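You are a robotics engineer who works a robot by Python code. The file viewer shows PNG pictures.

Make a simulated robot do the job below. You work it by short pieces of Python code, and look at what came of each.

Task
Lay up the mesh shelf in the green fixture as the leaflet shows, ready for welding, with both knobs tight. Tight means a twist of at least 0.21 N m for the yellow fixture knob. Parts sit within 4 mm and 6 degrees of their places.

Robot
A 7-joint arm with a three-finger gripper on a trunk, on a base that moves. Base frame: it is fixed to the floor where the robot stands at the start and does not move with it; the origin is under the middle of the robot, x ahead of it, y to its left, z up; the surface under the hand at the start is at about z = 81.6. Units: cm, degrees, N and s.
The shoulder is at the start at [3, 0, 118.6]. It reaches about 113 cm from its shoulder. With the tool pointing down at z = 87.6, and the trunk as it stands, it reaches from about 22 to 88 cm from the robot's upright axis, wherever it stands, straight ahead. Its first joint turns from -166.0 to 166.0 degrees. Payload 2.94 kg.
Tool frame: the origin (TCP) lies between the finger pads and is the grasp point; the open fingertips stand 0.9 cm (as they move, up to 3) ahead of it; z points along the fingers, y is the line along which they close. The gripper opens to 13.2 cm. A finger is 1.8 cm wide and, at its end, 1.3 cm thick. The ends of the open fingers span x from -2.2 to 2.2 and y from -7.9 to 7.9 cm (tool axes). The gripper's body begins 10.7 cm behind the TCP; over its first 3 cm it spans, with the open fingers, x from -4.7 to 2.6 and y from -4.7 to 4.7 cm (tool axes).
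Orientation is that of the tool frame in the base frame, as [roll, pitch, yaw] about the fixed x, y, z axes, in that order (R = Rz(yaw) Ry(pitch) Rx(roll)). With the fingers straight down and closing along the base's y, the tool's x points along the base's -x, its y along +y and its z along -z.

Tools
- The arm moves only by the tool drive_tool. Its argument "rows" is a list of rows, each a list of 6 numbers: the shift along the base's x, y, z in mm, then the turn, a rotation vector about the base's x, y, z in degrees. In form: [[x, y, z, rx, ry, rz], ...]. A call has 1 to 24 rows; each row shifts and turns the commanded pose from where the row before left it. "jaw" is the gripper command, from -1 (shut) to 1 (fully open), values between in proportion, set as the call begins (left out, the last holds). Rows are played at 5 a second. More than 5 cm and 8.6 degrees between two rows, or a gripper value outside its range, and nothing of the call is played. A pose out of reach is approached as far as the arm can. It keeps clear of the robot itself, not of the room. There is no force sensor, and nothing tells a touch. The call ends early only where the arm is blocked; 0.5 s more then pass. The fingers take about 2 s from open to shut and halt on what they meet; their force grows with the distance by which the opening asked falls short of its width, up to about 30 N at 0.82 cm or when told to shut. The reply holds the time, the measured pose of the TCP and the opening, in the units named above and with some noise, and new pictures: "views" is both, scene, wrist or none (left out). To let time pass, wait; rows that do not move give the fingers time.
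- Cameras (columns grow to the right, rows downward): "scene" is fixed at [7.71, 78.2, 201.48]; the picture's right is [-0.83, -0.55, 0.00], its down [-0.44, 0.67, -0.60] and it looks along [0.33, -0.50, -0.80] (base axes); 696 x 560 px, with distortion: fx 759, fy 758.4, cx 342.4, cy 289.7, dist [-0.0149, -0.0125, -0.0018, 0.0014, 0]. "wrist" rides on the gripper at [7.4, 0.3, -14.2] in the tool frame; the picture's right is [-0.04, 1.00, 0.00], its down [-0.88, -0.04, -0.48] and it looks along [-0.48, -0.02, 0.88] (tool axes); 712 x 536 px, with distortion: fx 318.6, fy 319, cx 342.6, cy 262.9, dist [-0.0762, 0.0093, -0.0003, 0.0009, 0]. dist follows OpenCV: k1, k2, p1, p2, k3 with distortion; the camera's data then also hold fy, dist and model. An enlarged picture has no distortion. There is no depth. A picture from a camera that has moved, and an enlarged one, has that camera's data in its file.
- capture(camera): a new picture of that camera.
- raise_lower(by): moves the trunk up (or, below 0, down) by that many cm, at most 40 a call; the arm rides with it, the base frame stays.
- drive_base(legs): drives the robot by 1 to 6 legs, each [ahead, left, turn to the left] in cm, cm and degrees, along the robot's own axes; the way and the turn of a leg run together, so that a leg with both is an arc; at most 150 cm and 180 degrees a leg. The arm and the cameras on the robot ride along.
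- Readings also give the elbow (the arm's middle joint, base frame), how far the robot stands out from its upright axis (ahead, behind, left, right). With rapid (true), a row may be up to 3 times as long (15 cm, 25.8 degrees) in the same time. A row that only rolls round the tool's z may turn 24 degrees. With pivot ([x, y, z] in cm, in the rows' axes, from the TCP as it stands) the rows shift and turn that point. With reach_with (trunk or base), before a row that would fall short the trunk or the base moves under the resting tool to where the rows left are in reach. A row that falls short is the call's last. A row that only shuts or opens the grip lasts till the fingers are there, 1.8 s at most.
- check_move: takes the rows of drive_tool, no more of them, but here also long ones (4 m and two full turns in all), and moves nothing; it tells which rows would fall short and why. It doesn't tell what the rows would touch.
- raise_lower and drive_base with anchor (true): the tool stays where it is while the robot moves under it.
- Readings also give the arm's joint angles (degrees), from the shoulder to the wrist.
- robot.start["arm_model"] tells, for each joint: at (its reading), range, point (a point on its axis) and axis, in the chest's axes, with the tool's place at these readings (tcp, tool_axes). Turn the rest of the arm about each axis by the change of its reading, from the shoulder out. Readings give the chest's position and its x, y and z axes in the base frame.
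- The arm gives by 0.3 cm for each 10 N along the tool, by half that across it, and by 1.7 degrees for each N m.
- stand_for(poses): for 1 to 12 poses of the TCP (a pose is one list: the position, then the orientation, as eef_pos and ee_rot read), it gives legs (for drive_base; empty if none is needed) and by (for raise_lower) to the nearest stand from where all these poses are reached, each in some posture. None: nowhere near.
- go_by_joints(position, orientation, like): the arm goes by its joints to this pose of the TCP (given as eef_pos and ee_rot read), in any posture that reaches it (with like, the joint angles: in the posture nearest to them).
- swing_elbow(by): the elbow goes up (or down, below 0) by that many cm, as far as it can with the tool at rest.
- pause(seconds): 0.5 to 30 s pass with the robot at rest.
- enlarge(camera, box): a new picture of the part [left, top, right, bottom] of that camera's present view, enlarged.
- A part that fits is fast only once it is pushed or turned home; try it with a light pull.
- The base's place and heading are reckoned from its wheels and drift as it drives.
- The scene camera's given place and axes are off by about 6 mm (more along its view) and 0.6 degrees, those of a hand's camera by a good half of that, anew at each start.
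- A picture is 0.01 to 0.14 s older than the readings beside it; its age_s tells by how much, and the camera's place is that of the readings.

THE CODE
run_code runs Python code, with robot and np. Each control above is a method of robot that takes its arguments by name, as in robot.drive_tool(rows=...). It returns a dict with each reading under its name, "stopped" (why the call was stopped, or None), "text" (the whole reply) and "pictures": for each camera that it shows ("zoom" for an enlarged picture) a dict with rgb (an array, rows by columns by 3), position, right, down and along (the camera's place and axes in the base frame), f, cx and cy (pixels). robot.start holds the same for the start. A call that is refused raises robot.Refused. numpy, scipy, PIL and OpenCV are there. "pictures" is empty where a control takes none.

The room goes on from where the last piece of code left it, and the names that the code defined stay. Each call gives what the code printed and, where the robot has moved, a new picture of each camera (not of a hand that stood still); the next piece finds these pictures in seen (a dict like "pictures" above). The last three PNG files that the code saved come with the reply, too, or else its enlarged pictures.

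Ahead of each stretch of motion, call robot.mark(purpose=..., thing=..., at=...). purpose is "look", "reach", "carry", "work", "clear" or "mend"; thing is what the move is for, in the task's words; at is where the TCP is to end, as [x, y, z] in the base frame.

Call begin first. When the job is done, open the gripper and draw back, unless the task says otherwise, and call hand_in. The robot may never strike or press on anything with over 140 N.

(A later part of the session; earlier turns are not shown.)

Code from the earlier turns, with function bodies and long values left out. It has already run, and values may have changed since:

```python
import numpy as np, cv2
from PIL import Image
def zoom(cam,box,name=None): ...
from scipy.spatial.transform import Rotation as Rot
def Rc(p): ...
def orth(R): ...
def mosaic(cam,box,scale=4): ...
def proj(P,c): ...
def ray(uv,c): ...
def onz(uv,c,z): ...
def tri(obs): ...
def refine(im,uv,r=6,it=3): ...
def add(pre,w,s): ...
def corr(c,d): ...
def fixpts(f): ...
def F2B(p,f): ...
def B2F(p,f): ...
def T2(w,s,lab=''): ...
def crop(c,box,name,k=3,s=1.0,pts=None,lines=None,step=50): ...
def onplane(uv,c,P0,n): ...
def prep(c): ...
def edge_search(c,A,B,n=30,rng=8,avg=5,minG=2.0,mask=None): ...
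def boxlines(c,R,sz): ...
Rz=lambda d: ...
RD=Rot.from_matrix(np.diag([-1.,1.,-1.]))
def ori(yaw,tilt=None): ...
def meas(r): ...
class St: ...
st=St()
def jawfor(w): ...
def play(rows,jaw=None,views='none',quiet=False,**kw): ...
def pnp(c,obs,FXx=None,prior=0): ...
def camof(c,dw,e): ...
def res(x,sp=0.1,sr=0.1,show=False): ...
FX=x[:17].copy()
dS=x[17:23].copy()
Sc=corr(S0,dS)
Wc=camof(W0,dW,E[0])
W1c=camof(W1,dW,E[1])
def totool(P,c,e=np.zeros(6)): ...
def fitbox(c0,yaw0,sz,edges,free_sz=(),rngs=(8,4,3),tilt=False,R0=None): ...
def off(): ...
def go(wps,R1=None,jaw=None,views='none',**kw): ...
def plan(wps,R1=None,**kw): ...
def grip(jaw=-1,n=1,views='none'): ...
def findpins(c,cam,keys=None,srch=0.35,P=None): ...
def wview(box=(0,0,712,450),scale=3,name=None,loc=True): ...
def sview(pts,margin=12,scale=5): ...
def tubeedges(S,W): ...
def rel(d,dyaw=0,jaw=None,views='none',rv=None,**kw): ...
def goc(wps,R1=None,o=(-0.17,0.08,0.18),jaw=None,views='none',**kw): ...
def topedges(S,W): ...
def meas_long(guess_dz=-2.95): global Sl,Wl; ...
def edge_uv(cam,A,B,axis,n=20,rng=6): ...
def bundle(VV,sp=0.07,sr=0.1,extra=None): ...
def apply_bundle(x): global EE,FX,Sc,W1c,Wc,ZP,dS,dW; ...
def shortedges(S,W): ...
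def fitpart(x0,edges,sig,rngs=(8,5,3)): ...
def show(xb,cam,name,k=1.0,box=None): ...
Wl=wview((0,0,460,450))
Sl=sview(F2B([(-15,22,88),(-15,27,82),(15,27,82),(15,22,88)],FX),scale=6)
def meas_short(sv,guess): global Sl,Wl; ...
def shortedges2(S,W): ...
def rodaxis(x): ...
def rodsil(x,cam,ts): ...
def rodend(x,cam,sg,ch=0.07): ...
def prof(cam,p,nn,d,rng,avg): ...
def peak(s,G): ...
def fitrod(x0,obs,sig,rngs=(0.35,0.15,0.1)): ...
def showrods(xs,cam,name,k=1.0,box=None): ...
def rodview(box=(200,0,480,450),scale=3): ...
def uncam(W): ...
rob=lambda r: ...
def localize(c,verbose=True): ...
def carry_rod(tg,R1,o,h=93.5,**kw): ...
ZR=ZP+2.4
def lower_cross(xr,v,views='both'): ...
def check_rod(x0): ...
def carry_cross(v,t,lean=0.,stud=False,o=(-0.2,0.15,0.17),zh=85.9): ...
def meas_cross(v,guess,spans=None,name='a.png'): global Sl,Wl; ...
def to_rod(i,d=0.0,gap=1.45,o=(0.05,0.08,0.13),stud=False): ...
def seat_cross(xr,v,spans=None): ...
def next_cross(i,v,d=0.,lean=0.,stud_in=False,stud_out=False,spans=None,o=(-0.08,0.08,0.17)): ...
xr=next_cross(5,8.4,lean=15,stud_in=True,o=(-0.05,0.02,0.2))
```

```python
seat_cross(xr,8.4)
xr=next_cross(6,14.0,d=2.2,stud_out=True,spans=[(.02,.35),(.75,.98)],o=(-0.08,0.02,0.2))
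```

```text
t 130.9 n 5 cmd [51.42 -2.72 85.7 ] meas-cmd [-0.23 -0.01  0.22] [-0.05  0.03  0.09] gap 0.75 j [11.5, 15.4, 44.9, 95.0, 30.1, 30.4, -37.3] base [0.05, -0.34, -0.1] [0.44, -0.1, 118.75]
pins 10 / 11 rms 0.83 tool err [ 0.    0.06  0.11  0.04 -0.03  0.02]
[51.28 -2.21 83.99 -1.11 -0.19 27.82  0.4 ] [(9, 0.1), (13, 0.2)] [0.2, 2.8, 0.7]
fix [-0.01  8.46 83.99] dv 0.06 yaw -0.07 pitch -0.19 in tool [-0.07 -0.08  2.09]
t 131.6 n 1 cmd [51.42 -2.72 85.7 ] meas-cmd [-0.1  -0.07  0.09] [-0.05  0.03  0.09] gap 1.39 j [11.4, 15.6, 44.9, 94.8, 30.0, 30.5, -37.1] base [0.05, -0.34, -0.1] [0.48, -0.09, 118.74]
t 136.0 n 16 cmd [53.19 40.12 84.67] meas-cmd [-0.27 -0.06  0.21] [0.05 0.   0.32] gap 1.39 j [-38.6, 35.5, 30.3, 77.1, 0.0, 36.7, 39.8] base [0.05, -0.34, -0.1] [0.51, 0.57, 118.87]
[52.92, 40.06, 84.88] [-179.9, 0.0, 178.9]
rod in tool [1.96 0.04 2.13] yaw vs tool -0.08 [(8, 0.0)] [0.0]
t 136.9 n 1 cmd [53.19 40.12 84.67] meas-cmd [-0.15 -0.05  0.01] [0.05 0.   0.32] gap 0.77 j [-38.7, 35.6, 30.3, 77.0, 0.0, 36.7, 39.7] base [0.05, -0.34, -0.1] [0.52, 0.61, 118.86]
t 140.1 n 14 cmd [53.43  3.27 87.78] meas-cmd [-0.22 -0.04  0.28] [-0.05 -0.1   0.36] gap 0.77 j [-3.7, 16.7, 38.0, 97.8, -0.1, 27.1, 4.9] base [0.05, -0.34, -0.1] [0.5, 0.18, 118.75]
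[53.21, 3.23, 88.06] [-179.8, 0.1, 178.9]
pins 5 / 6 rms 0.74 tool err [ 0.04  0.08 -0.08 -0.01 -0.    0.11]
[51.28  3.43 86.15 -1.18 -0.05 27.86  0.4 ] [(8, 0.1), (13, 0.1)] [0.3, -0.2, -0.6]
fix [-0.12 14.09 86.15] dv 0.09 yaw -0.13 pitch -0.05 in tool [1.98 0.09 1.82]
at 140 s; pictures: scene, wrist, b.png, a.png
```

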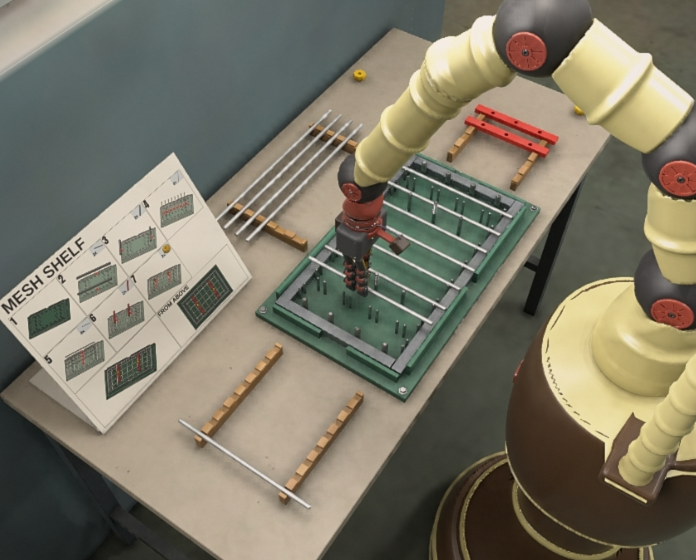

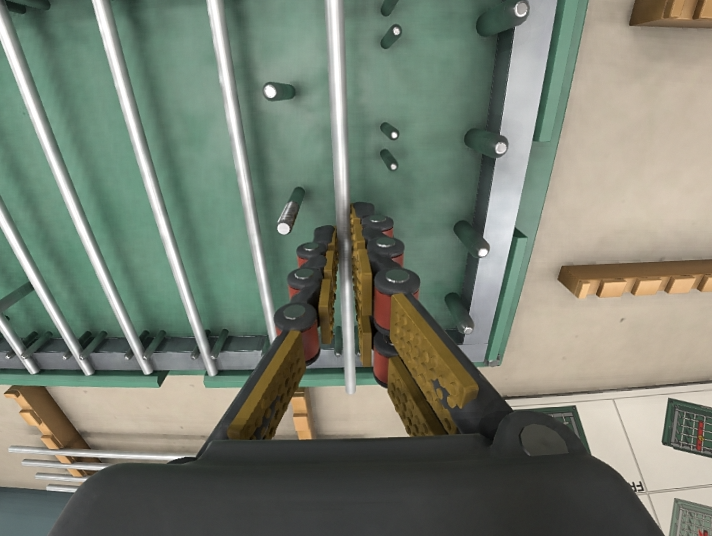

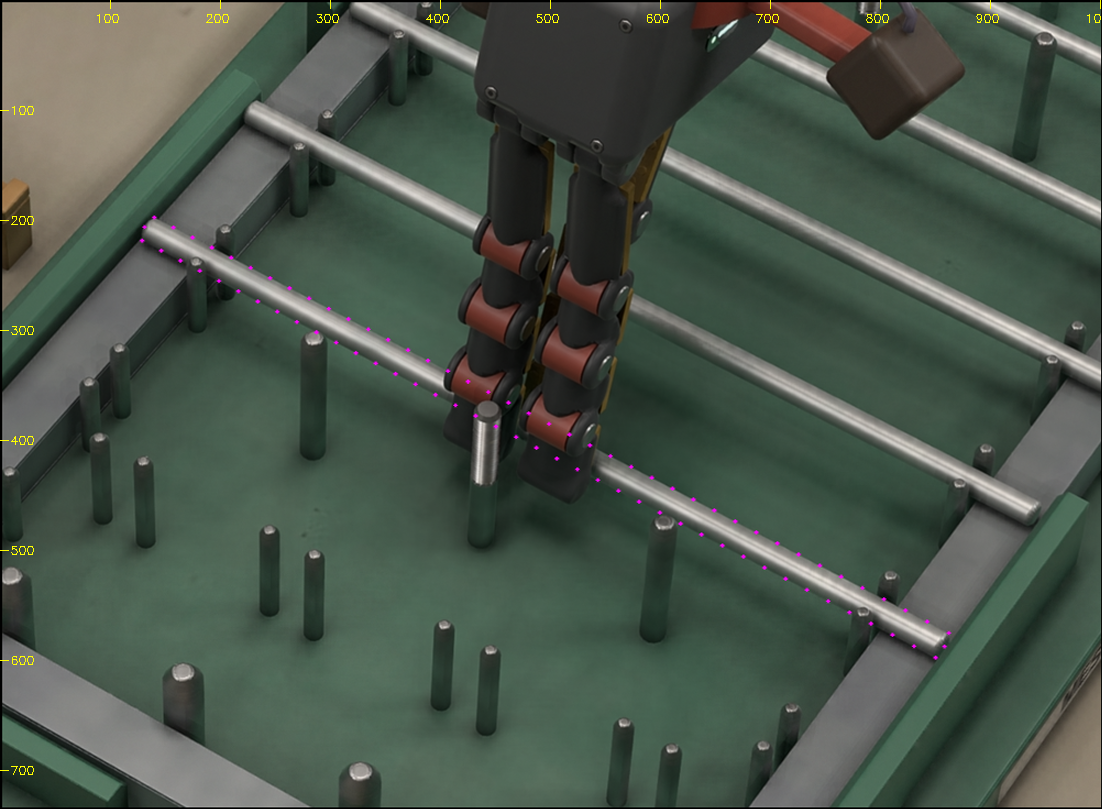

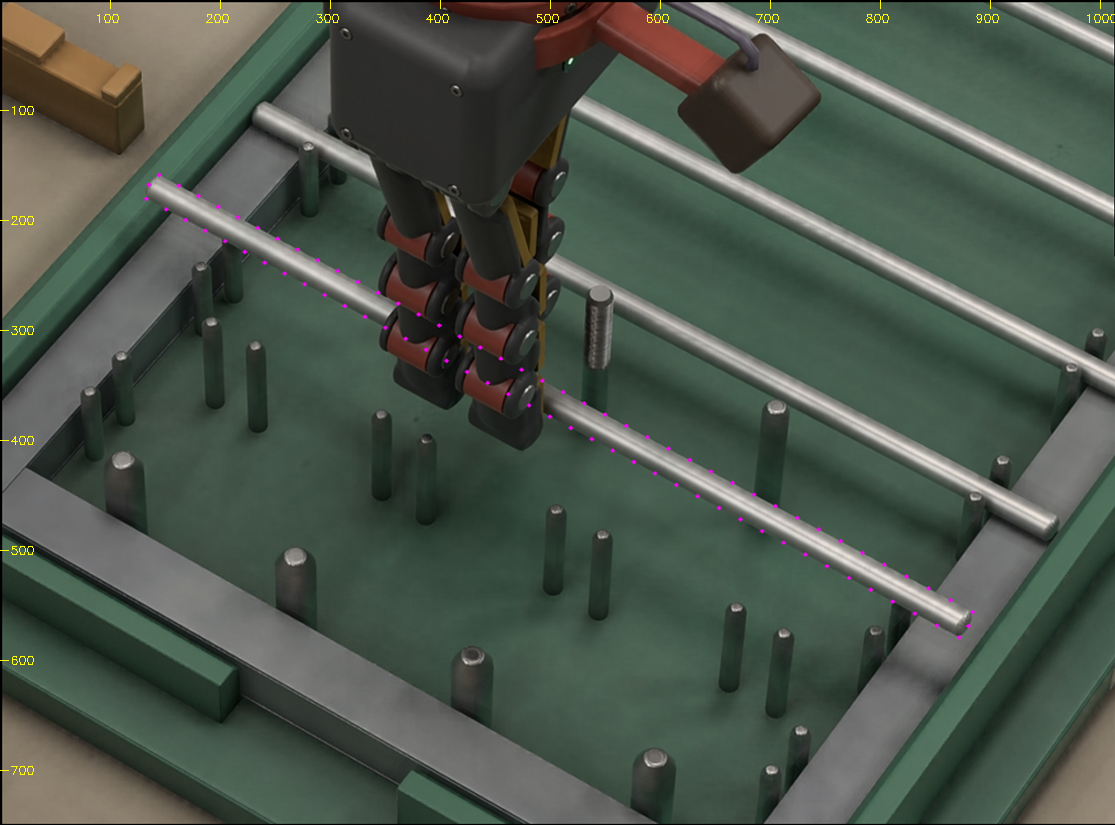

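```python
seat_cross(xr,14.0,[(.02,.35),(.75,.98)])
xr=next_cross(7,19.6,o=(-0.15,0.05,0.2))
```

```text
t 141.6 n 5 cmd [53.55  3.18 85.63] meas-cmd [-0.06  0.12  0.3 ] [-0.05  0.05  0.23] gap 0.77 j [-3.6, 19.0, 38.9, 96.5, -0.1, 25.4, 4.8] base [0.05, -0.34, -0.1] [0.49, 0.18, 118.75]
pins 5 / 7 rms 0.71 tool err [ 0.2   0.1  -0.07 -0.    0.    0.1 ]
[51.45  3.35 84.   -1.19 -0.23 27.82  0.4 ] [(8, 0.1), (13, 0.1)] [0.1, 3.6, 0.5]
fix [ 0.06 14.02 84.  ] dv 0.02 yaw -0.14 pitch -0.23 in tool [ 2.24 -0.08  1.86]
t 142.4 n 1 cmd [53.55  3.18 85.63] meas-cmd [-0.21  0.06  0.15] [-0.05  0.15  0.23] gap 1.5 j [-3.6, 19.0, 38.9, 96.6, -0.1, 25.3, 4.8] base [0.05, -0.34, -0.1] [0.51, 0.18, 118.74]
t 145.9 n 15 cmd [51.05 43.29 84.67] meas-cmd [-0.11  0.02 -0.01] [-0.05  0.1   0.32] gap 1.5 j [-42.0, 36.0, 30.7, 75.5, 0.0, 37.6, 43.2] base [0.05, -0.34, -0.1] [0.54, 0.55, 118.8]
[50.94, 43.31, 84.66] [-179.8, -0.1, 178.9]
rod in tool [-0.3  -0.03  1.91] yaw vs tool -0.01 [(8, 0.0)] [-0.0]
t 147.1 n 1 cmd [51.05 43.29 84.67] meas-cmd [-0.09 -0.04  0.01] [-0.15  0.11  0.32] gap 0.77 j [-42.0, 36.0, 30.7, 75.5, -0.1, 37.7, 43.1] base [0.05, -0.34, -0.1] [0.53, 0.54, 118.79]
t 150.1 n 13 cmd [51.35  8.88 87.56] meas-cmd [-0.18  0.01  0.28] [-0.15  0.11  0.36] gap 0.77 j [-10.3, 15.0, 39.6, 99.1, -0.2, 26.2, 11.6] base [0.05, -0.34, -0.1] [0.57, 0.15, 118.77]
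[51.17, 8.89, 87.84] [-179.7, -0.1, 178.9]
pins 9 / 10 rms 0.79 tool err [ 0.17  0.16 -0.1  -0.03 -0.04  0.08]
[51.2   8.83 85.96 -1.21 -0.24 27.86  0.4 ] [(9, 0.1), (13, 0.3)] [0.8, -0.1, -0.9]
fix [-0.29 19.5  85.96] dv -0.1 yaw -0.17 pitch -0.24 in tool [ 0.13 -0.21  1.79]
at 150 s; pictures: scene, wrist, b.png, a.png
```

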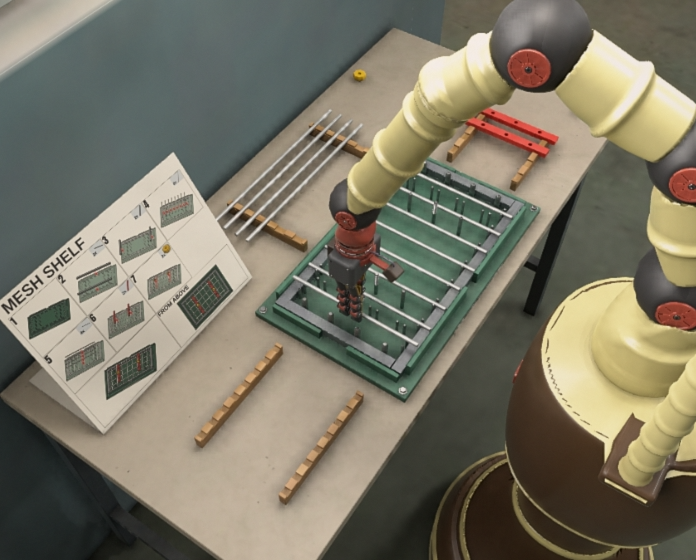

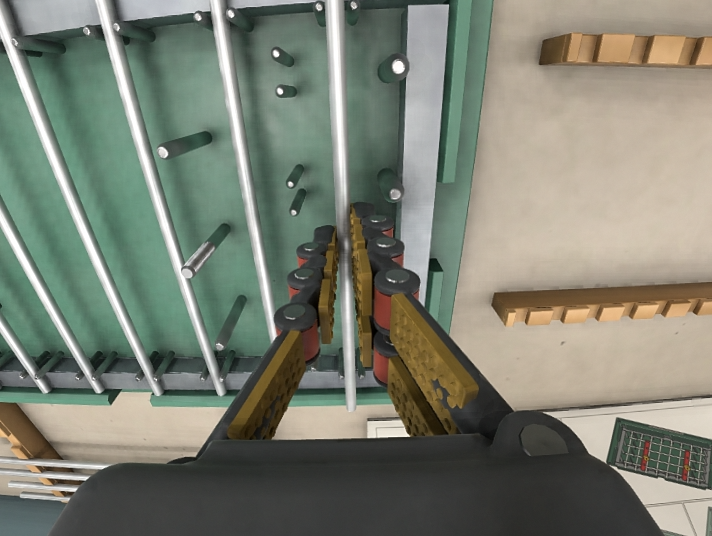

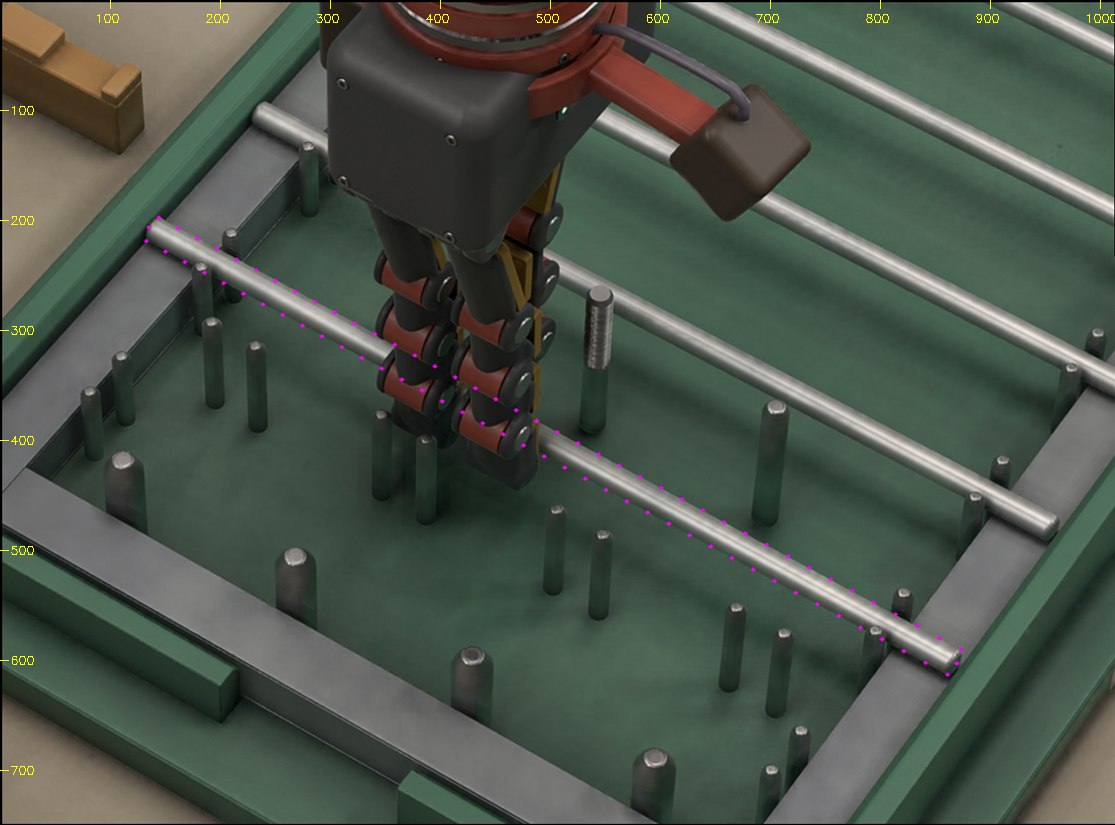

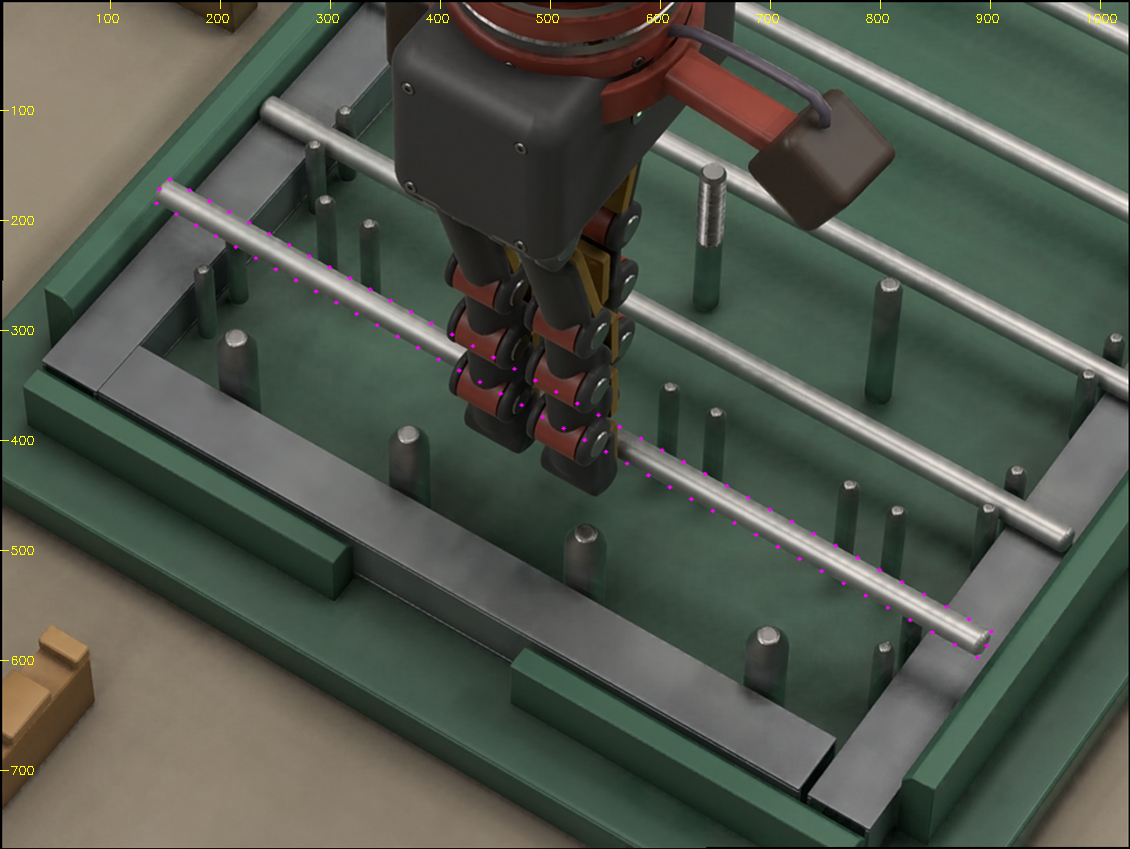

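```python
xr[0]+=0.05
seat_cross(xr,19.6)
LR=[]
for i,u in enumerate([28.6,31.55,34.6,37.55]):
    c0=F2B([u,-6.1,82.8],FX)
    ob=[(Sc,[(.02,.1),(.25,.75)],(-1,1) if i<3 else (-1,)),(Wc,[(.02,.1),(.25,.75),(.88,.98)],(-1,1)),(W1c,[(.22,.4)],())]
    xr_,info,e=fitrod(np.r_[c0,88.96,0,43.2,0.4],ob,[.3,.3,.3,.5,.02,.2,.001]); LR.append(xr_); print(i,xr_,info,e)
showrods(LR,Wc,'a.png',1.0,[900,1400,2100,1750])
p,R=meas(st.last)
for xr_ in LR:
  for tilt in (0,8,12):
    R1=ori(89,[0,-tilt,0]); d=(xr_[:3]-R1.apply([0,0,2.2])-st.p)*10; rv=(R1*st.R.inv()).as_rotvec(degrees=True)
    print(xr_[0].round(1),tilt,robot.check_move(rows=[[0,0,80,0,0,0],[d[0],d[1],d[2]-10,*rv],[0,0,-70,0,0,0]])['text'][:150])
```

```text
t 151.3 n 5 cmd [51.59  8.98 85.6 ] meas-cmd [-0.35 -0.03  0.29] [0.15 0.14 0.2 ] gap 0.77 j [-10.4, 16.9, 40.5, 98.0, 0.1, 24.1, 11.3] base [0.05, -0.34, -0.1] [0.56, 0.15, 118.78]
pins 9 / 9 rms 0.95 tool err [ 0.03  0.14 -0.12  0.   -0.02  0.08]
[51.28  9.   84.   -1.05 -0.   27.87  0.4 ] [(9, 0.0), (13, 0.1)] [0.1, -0.4, -0.6]
fix [-0.22 19.67 84.  ] dv 0.07 yaw -0.01 pitch -0.0 in tool [-0.01 -0.09  1.77]
0 [ 79.66 -17.21  82.8   89.01  -0.01  42.98   0.4 ] [(22, 0.3), (25, 0.1), (6, 0.6)] [0.5, -1.3, -0.1, 1.1]
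1 [ 82.49 -17.28  82.85  89.07   0.    42.86   0.4 ] [(22, 0.6), (25, 0.2), (6, 0.5)] [0.5, 2.2, -0.1, -0.4]
2 [ 85.6  -17.34  82.87  89.06   0.    42.84   0.4 ] [(22, 0.7), (25, 0.2), (6, 0.7)] [0.8, 1.4, -0.2, -0.4]
3 [ 88.57 -17.39  82.76  89.02  -0.    42.96   0.4 ] [(22, 0.3), (25, 0.1), (6, 2.6)] [0.1, 0.1, 0.2]
79.7 0 every row is in reach
79.7 8 every row is in reach
79.7 12 every row is in reach
82.5 0 every row is in reach
82.5 8 every row is in reach
82.5 12 every row is in reach
85.6 0 every row is in reach
85.6 8 every row is in reach
85.6 12 every row is in reach
88.6 0 would fall short: row 2, 3 (row 2: the arm is stretched; short by 0.6 cm and 1.0 degrees; no clear posture reaches the last pose from here; it does wi
88.6 8 every row is in reach
88.6 12 every row is in reach
at 151 s; pictures: scene, wrist, b.png, a.png
```

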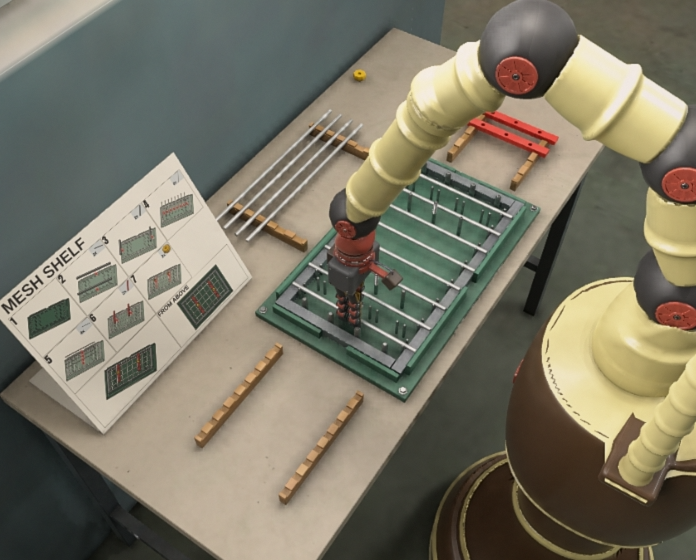

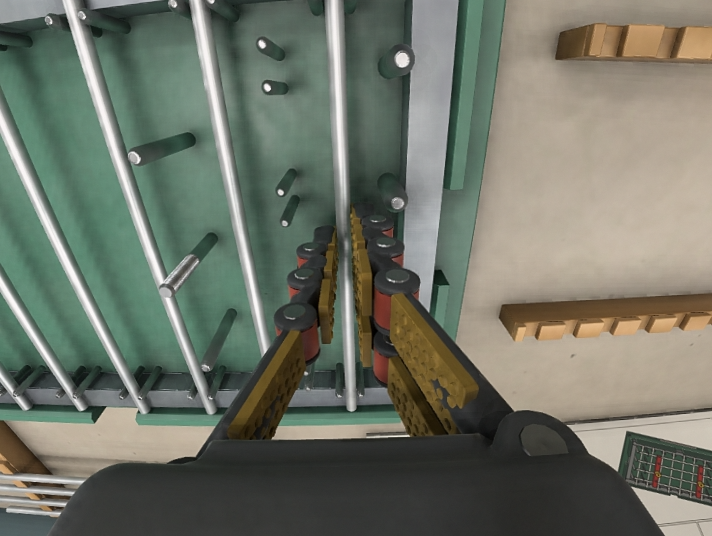

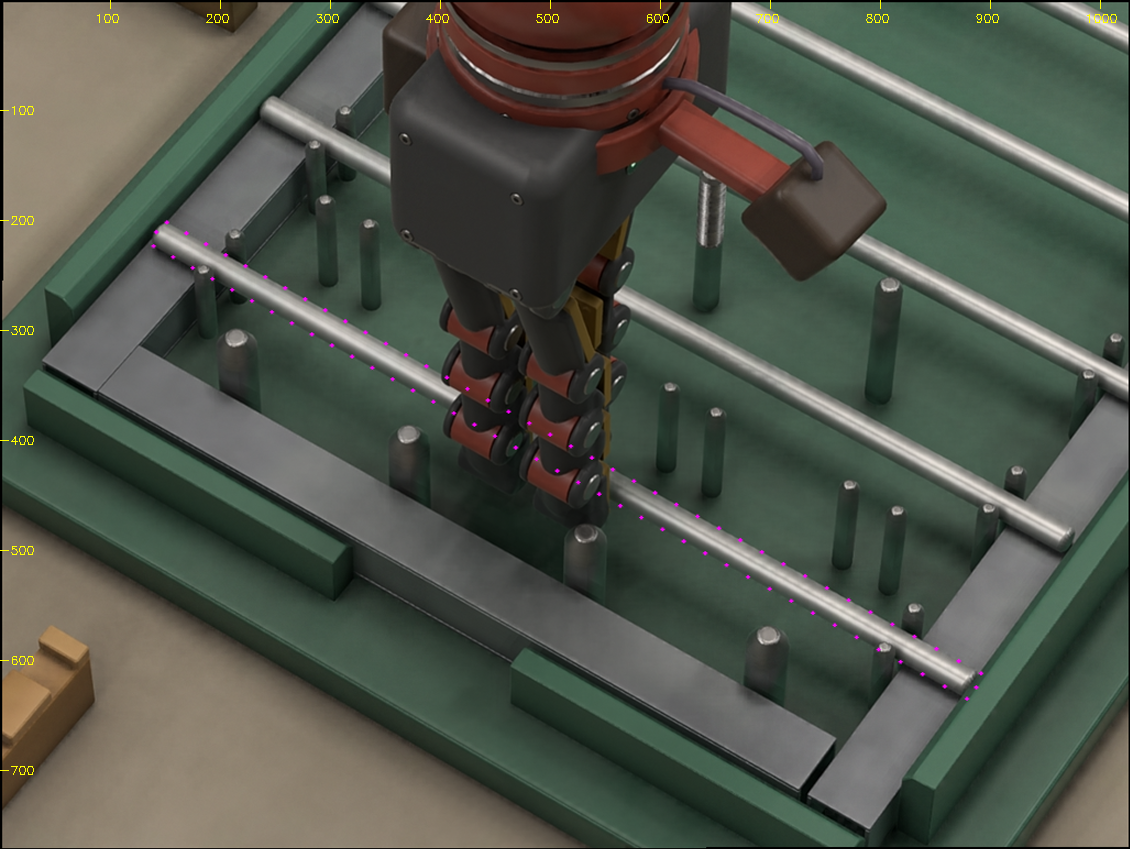

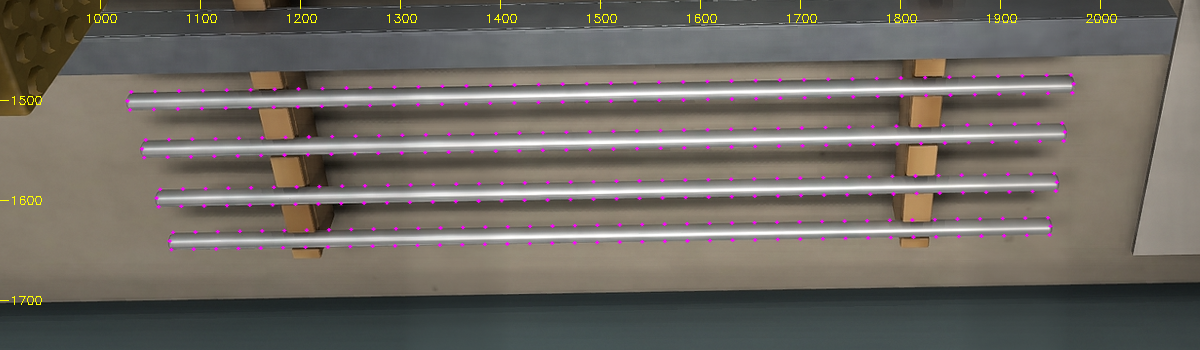

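```python
for i,xr_ in enumerate(LR):
    xr_[2]=82.8; xr_[5]=43.0; xr_[3]=89.0; xr_[4]=0; xr_[1]=-17.21-0.058*i
LR[1][0]=82.52; LR[2][0]=85.65; LR[3][0]=88.53
ZT=2.25
def to_long(i,lean=0.,o=(-0.3,0.06,0.12),hover=0.,rot=(.2,.85),thing0='long rod'):
    p,R=meas(st.last); h=93.5
    robot.mark(purpose='clear',thing=thing0,at=[p[0],p[1],h])
    grip(jawfor(1.45))
    R1=ori(88.9,[0.0,-lean-0.1,0]); g=LR[i][:3]-R1.apply([0,0,ZT]); o=np.array(o)
    robot.mark(purpose='reach',thing='long rod',at=g.tolist())
    top=g-o+[0,0,92.5-g[2]]-np.array([np.tan(np.radians(lean))*(92.5-g[2]),0,0])
    rows=plan([(st.p[0],st.p[1],h),top,g-o+[0,0,hover]],R1,v=23.5,acc=40,w=42,blend=[(3.5,6),(7,4)],vend=7,dend=2.2 if hover==0 else .5,rot=rot)
    r=play(rows,views='both'); print(r['eef_pos'],r['ee_rot'])
    return check_long(i)
def check_long(i):
    global Wg
    Wg=wview((260,0,430,440),scale=4,loc=False)
    xr,info,e=fitrod(LR[i],[(Wg,[(.3,.44),(.72,.9)],())],[.3,.001,.01,.5,.001,.001,.001])
    t=totool(xr[:3],Wg); print('rod in tool',t,'yaw',xr[3].round(2),'tool yaw',(Wg['Rt']*RD.inv()).as_euler('xyz',degrees=True)[2].round(2),info); return t
t=to_long(0,hover=2.2,rot=(.1,.92),thing0='cross rod')
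```

```text
t 152.2 n 1 cmd [51.59  8.98 85.6 ] meas-cmd [-0.31  0.01  0.12] [0.15 0.14 0.2 ] gap 1.48 j [-10.4, 17.1, 40.6, 97.9, 0.0, 24.1, 11.5] base [0.05, -0.34, -0.1] [0.56, 0.17, 118.77]
t 156.6 n 16 cmd [ 79.96 -17.27  87.13] meas-cmd [-0.26 -0.17  0.21] [-0.   0.1  0.2] gap 1.48 j [12.9, 55.6, 17.7, 50.1, 0.1, 56.3, -102.0] base [0.05, -0.34, -0.1] [0.76, -0.07, 118.76]
[79.7, -17.44, 87.34] [-180.0, 0.0, -90.9]
rod in tool [-0.23  0.02  4.54] yaw 88.92 tool yaw 89.1 [(11, 0.1)]
at 157 s; pictures: scene, wrist, 888_zoom.png, 889_zoom.png, 890_zoom.png
```

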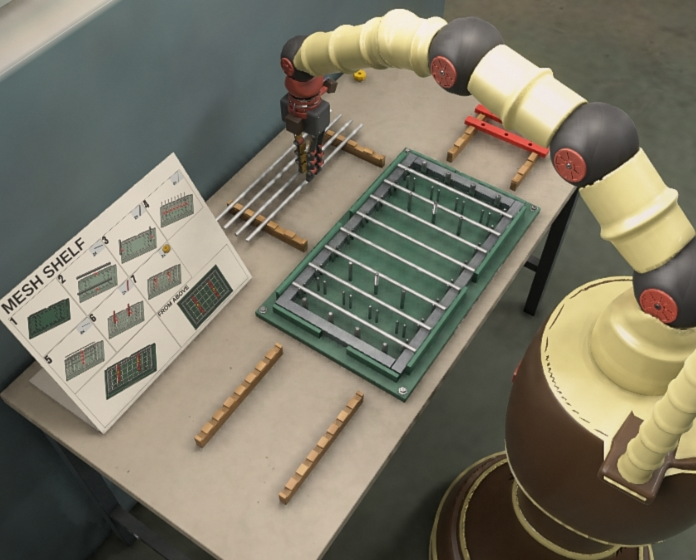

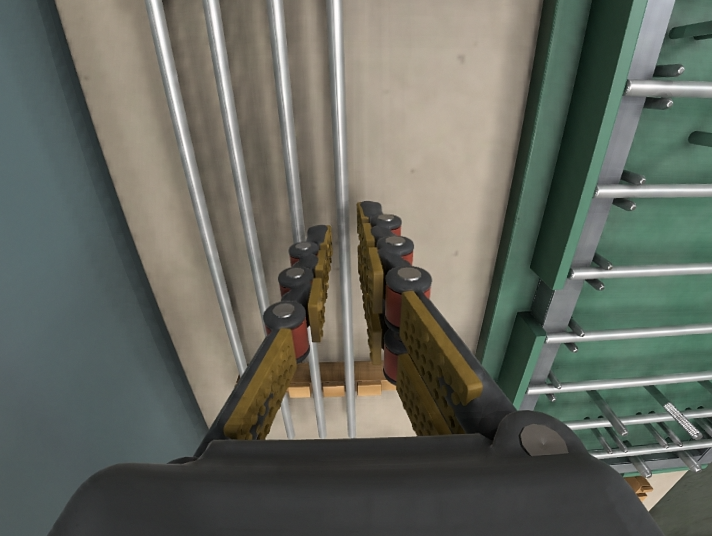

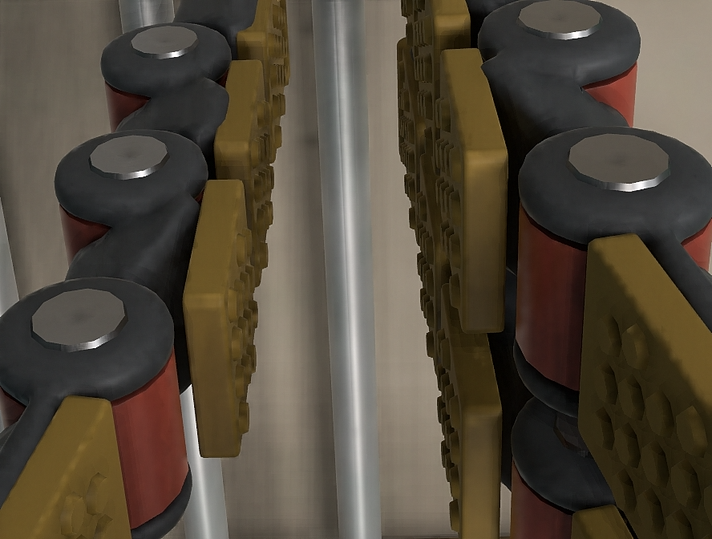

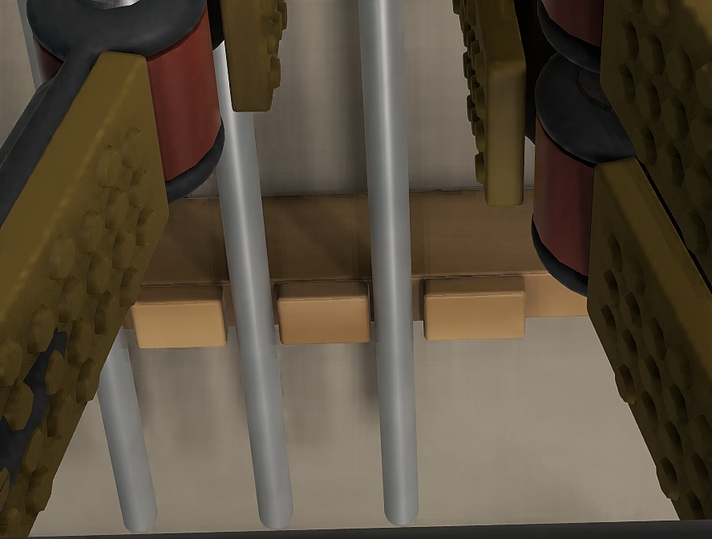

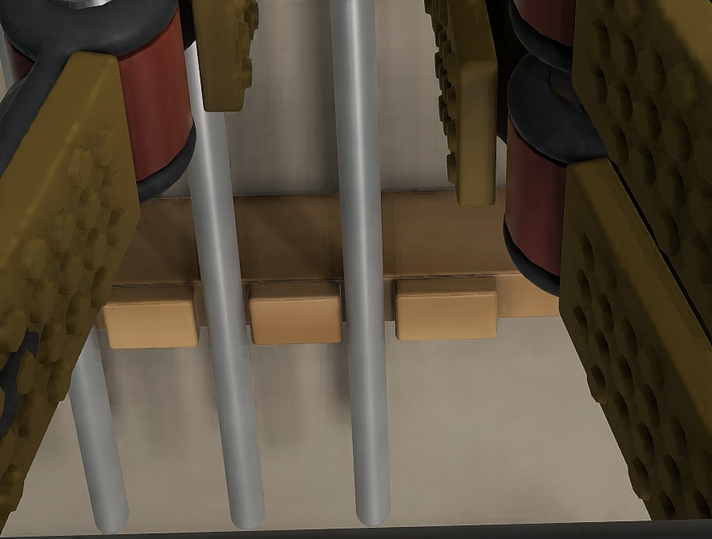

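```python
W10=wview((100,0,712,450))
for i in range(4):
    ob=[(Sc,[(.02,.1),(.25,.75)],(-1,1) if i<3 else (-1,)),(Wc,[(.02,.1),(.25,.75),(.88,.98)],(-1,1)),(W10,[(.28,.44)],())]
    xr_,info,e=fitrod(LR[i],ob,[.3,.3,.3,.5,.02,.05,.001]); print(i,xr_,info,e, 'in tool',totool(xr_[:3],W10,W10['e']))
xr_,info,e=fitrod(LR[0],[(W10,[(.28,.44),(.75,.98)],(1,))],[.3,.3,.001,.5,.001,.001,.001]); print(xr_,info,e)
Image.fromarray(W10['rgb']).resize((1100,800)).save('a.png')
```

```text
pins 7 / 7 rms 0.61 tool err [0.03 0.   0.23 0.06 0.05 0.05]
0 [ 79.71 -17.23  82.73  89.03  -0.    43.01   0.4 ] [(22, 0.1), (25, 0.1), (6, 0.2)] [0.0, -0.7, -0.1, 0.4] in tool [-0.2   0.02  4.83]
1 [ 82.6  -17.28  82.72  89.04  -0.    43.01   0.4 ] [(22, 0.1), (25, 0.1), (6, 0.2)] [-0.2, -0.6, 0.0, 0.3] in tool [-0.19 -2.87  4.85]
2 [ 85.75 -17.34  82.7   89.05  -0.    43.02   0.4 ] [(22, 0.1), (25, 0.1), (6, 0.3)] [-0.5, -0.3, 0.0, -0.0] in tool [-0.18 -6.03  4.86]
3 [ 88.65 -17.41  82.69  89.06  -0.    43.02   0.4 ] [(22, 0.2), (25, 0.1), (6, 0.3)] [-0.5, 0.1, -0.2] in tool [-0.16 -8.93  4.88]
[ 79.72 -16.95  82.8   88.96   0.    43.     0.4 ] [(14, 0.0)] [-0.1]
at 157 s; pictures: a.png
```

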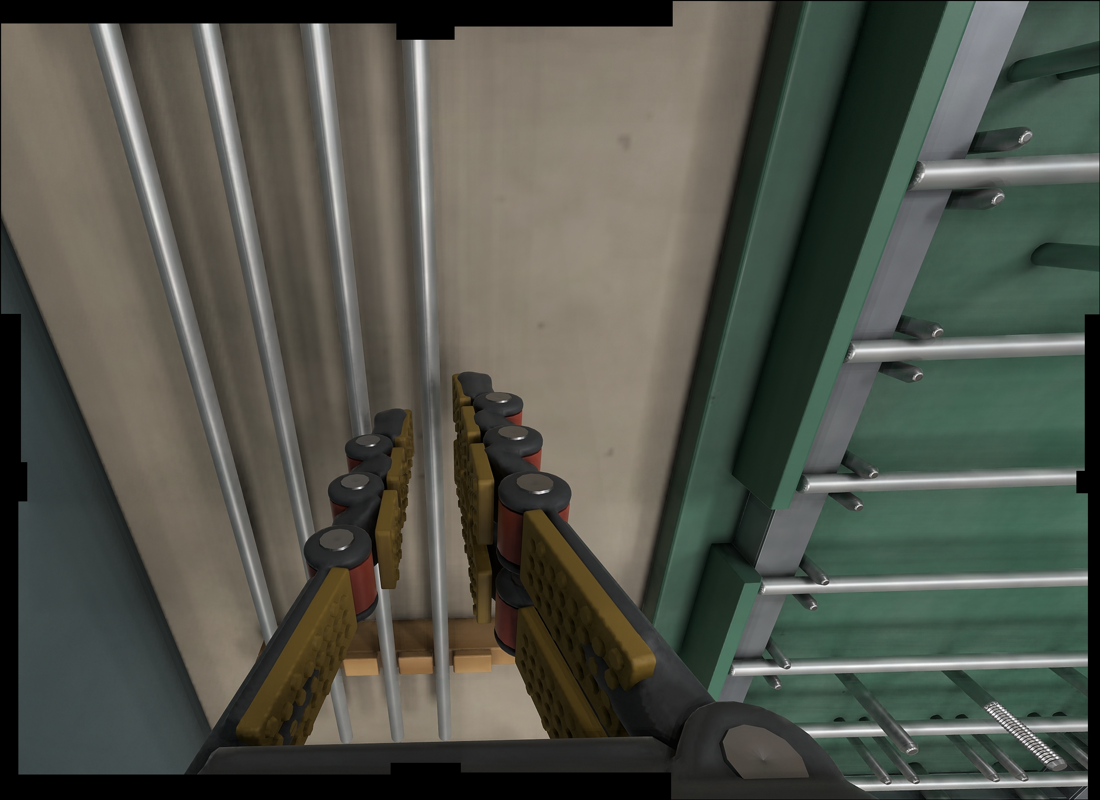

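```python
for i,(x_,y_) in enumerate([(79.71,-17.23),(82.6,-17.28),(85.75,-17.34),(88.65,-17.41)]): LR[i][:3]=x_,y_,82.73
r=rel([(0,0.2,-0.8),(0,0.2,-2.42)],rv=[0,0,-0.1],v=6,acc=20,blend=0.6); print(r['eef_pos'])
r=grip(-1); assert 0.6<r['finger_gap']<0.9
ZL=ZP+3.2
def carry_long(u,tin=(0,-0.03,2.22),o=(-0.08,0.1,0.17),zh=86.5,lean=0):
    R1=ori(90+FX[2]); tg=F2B([u,0,zh],FX)-R1.apply(tin); o=np.array(o); h=94
    robot.mark(purpose='carry',thing='long rod',at=(tg+[0,0,ZL-zh]).tolist())
    Rc_=Rot.from_rotvec([0.05,-0.15,-0.22],degrees=True)*R1
    rows=plan([(st.p[0]-np.tan(np.radians(lean))*9,st.p[1],h),(tg[0]-o[0],tg[1]-o[1],h),tg-o],Rc_,v=22,acc=30,blend=[(6,7),(6.5,4.2)],vend=8,dend=1.5,rot=(.2,.8))
    r=play(rows,views='both'); p,R=meas(r); print(r['eef_pos'],r['ee_rot'])
    return np.r_[p+R.apply(tin),88.96,0,43.0,.4]
def meas_longrod(u,guess,name='a.png',spans=None):
    global Wl,Sl
    Wl=wview((0,0,712,450)); Sl=sview(F2B([(u-2,-23,88),(u+2,-23,83),(u+2,23,83),(u-2,23,88)],FX),scale=6)
    xr,info,e=fitrod(guess,[(Wl,[(.28,.44),(.75,.9)],()),(Sl,spans or [(.01,.12),(.62,.99)],(-1,1))],[.3,.3,.15,.5,.4,.02,.001])
    f=B2F(xr[:3],FX); print(xr,info,e); print('fix',f,'du',round(f[0]-u,2),'yaw',round(xr[3]-90-FX[2],2),'pitch',round(xr[4],2),'in tool',totool(xr[:3],Wl,Wl['e']))
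    showrods([xr],Sl,name,1.1); return xr
g=carry_long(-9)
xr=meas_longrod(-9,g)
```

```text
t 157.7 n 4 cmd [ 79.96 -17.07  84.71] meas-cmd [-0.32  0.16  0.11] [0.  0.2 0.3] gap 1.48 j [12.6, 57.6, 18.0, 49.2, 0.1, 54.9, -101.7] base [0.05, -0.34, -0.1] [0.78, -0.08, 118.76]
[79.64, -16.91, 84.82]
t 158.7 n 1 cmd [ 79.96 -17.07  84.71] meas-cmd [-0.33  0.13  0.13] [0.1 0.2 0.3] gap 0.78 j [12.6, 57.7, 17.9, 49.1, 0.1, 55.0, -101.8] base [0.05, -0.34, -0.1] [0.77, -0.08, 118.76]
t 162.8 n 15 cmd [ 42.19 -10.6   88.55] meas-cmd [-0.14 -0.07  0.18] [-0.05  0.25  0.36] gap 0.78 j [15.4, 4.8, 44.1, 110.2, 0.1, 20.9, -104.6] base [0.05, -0.34, -0.1] [0.43, 0.02, 118.81]
[42.05, -10.67, 88.73] [179.9, 0.0, -90.9]
pins 8 / 8 rms 0.86 tool err [-0.05  0.01  0.09 -0.02 -0.02  0.04]
[ 42.   -11.07  86.4   89.02   0.38  42.99   0.4 ] [(11, 0.4), (18, 0.5)] [0.5, 0.5]
fix [-9.13 -0.57 86.4 ] du -0.13 yaw 0.06 pitch 0.38 in tool [ 0.42 -0.01  2.42]
at 163 s; pictures: scene, wrist, a.png
```

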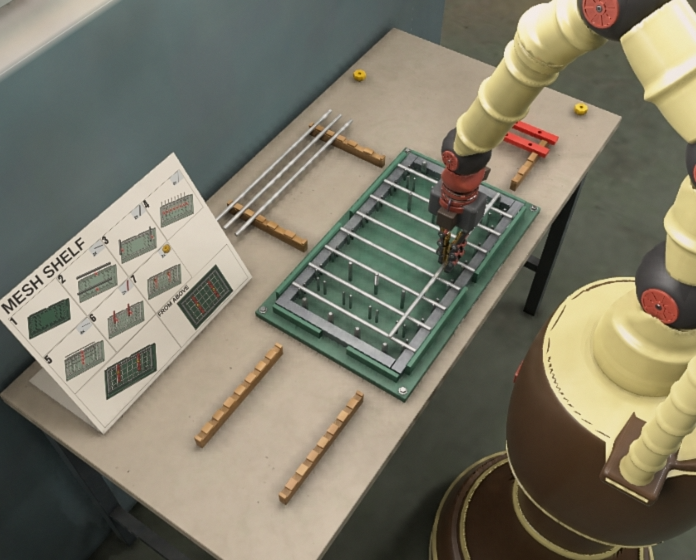

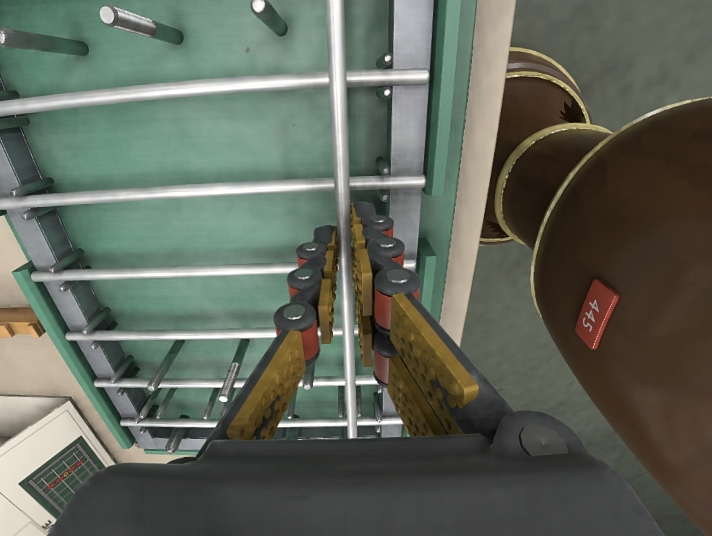

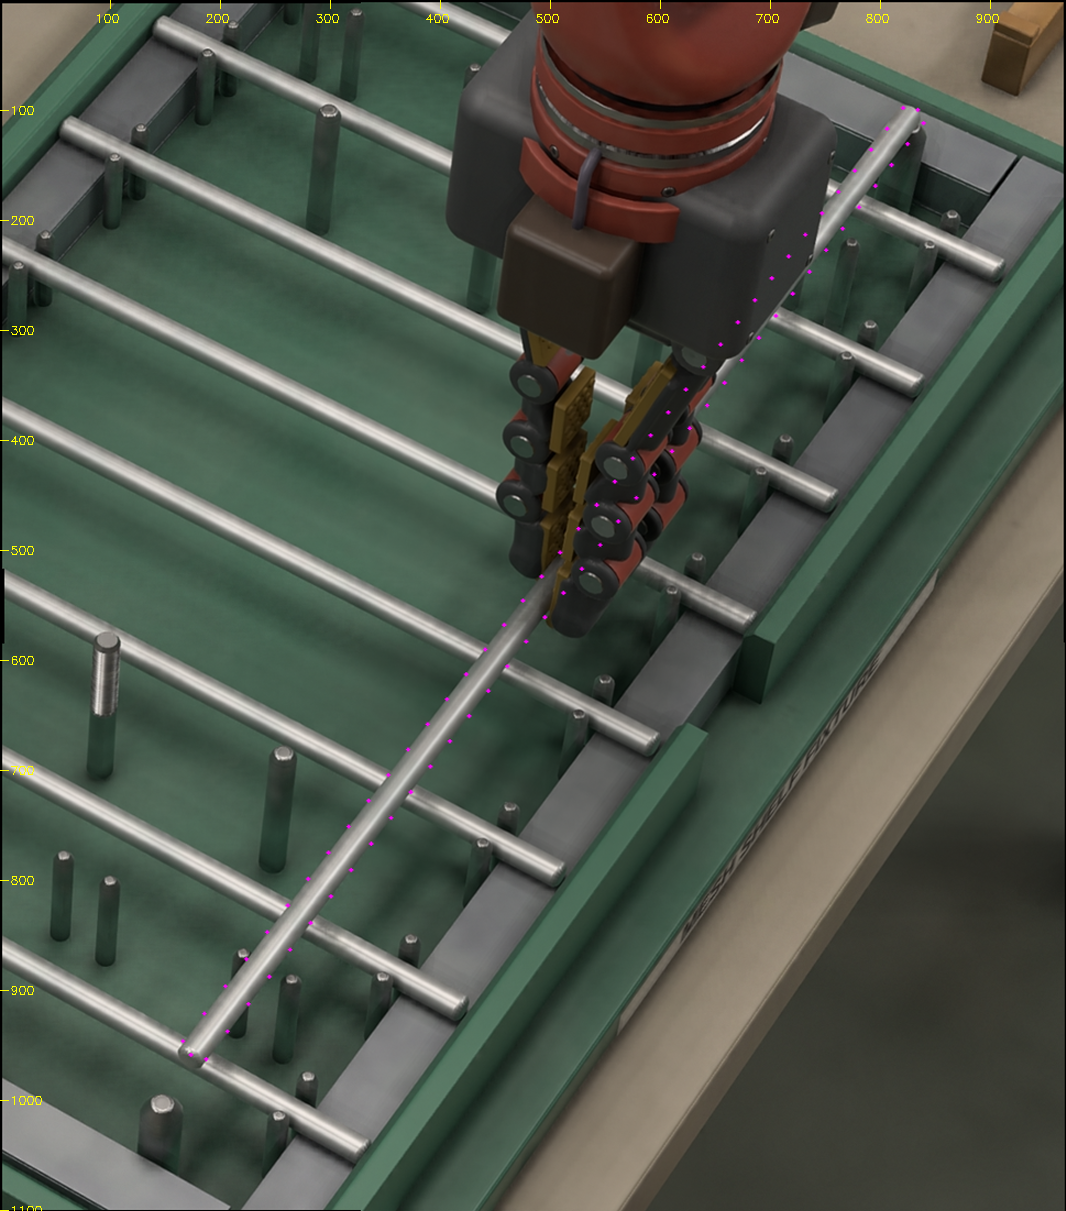

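```python
SC=corr(robot.start['pictures']['scene'],dS)
def szoom(P,half=14,name=None):
    u=proj(P,SC)[0]; return corr(zoom('scene',[int(u[0]-half*1.24),int(u[1]-half),int(u[0]+half*1.24),int(u[1]+half)],name),dS)
ax=rodaxis(g); E1=szoom(g[:3]+ax*21.5); E0=szoom(g[:3]-ax*21.5)
showrods([g],E1,'a.png'); showrods([g],E0,'b.png'); print(g)
```

```text
[ 42.08 -10.67  86.51  88.96   0.    43.     0.4 ]
at 163 s; pictures: a.png, b.png
```

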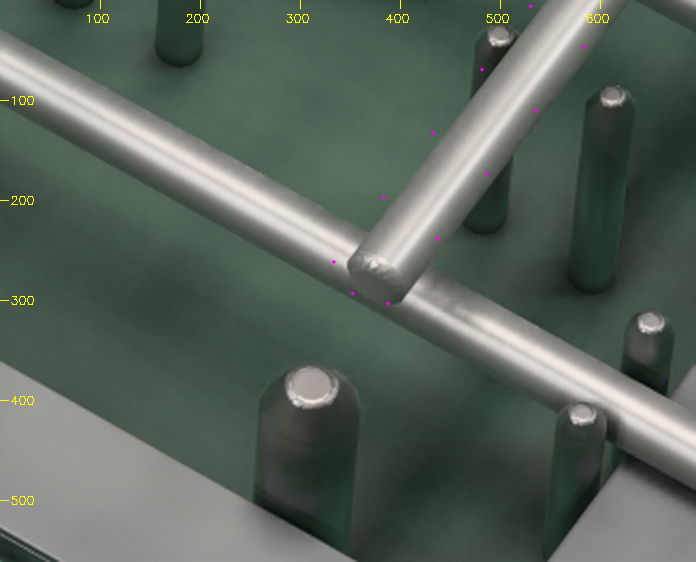

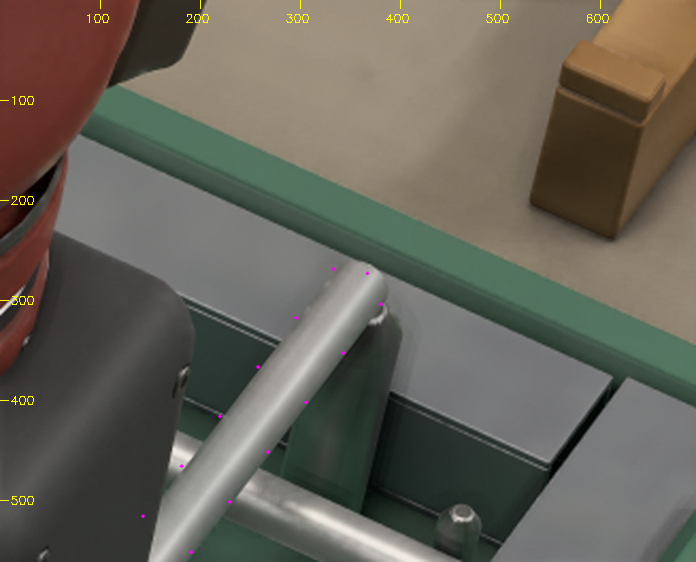

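```python
for z_ in(86.4,86.5,86.6): print(z_,B2F(onz([(378,280)],E1,z_),FX),B2F(onz([(359,290)],E0,z_),FX))
xr2,info,e=fitrod(g+[-.08,-.15,0,0,0,0,0],[(Wl,[(.28,.44),(.75,.9)],()),(E1,[(.93,.97)],()),(E0,[(.03,.07)],(-1,))],[.3,.3,.15,.5,.4,.02,.001],rngs=(.15,.1,.07)); print(xr2,info,e,B2F(xr2[:3],FX))
showrods([xr2],E1,'a.png'); showrods([xr2],E0,'b.png'); showrods([xr2],Wl,'c.png',1,[900,0,1500,1500])
```

```text
86.4 [[-9.18 21.13 86.4 ]] [[ -9.08 -21.73  86.4 ]]
86.5 [[-9.21 21.18 86.5 ]] [[ -9.11 -21.63  86.5 ]]
86.6 [[-9.24 21.24 86.6 ]] [[ -9.14 -21.54  86.6 ]]
[ 42.01 -10.72  86.49  88.98  -0.35  43.     0.4 ] [(11, 0.1), (3, 0.1), (3, 0.0)] [0.0] [-9.13 -0.22 86.49]
at 163 s; pictures: a.png, b.png, c.png
```

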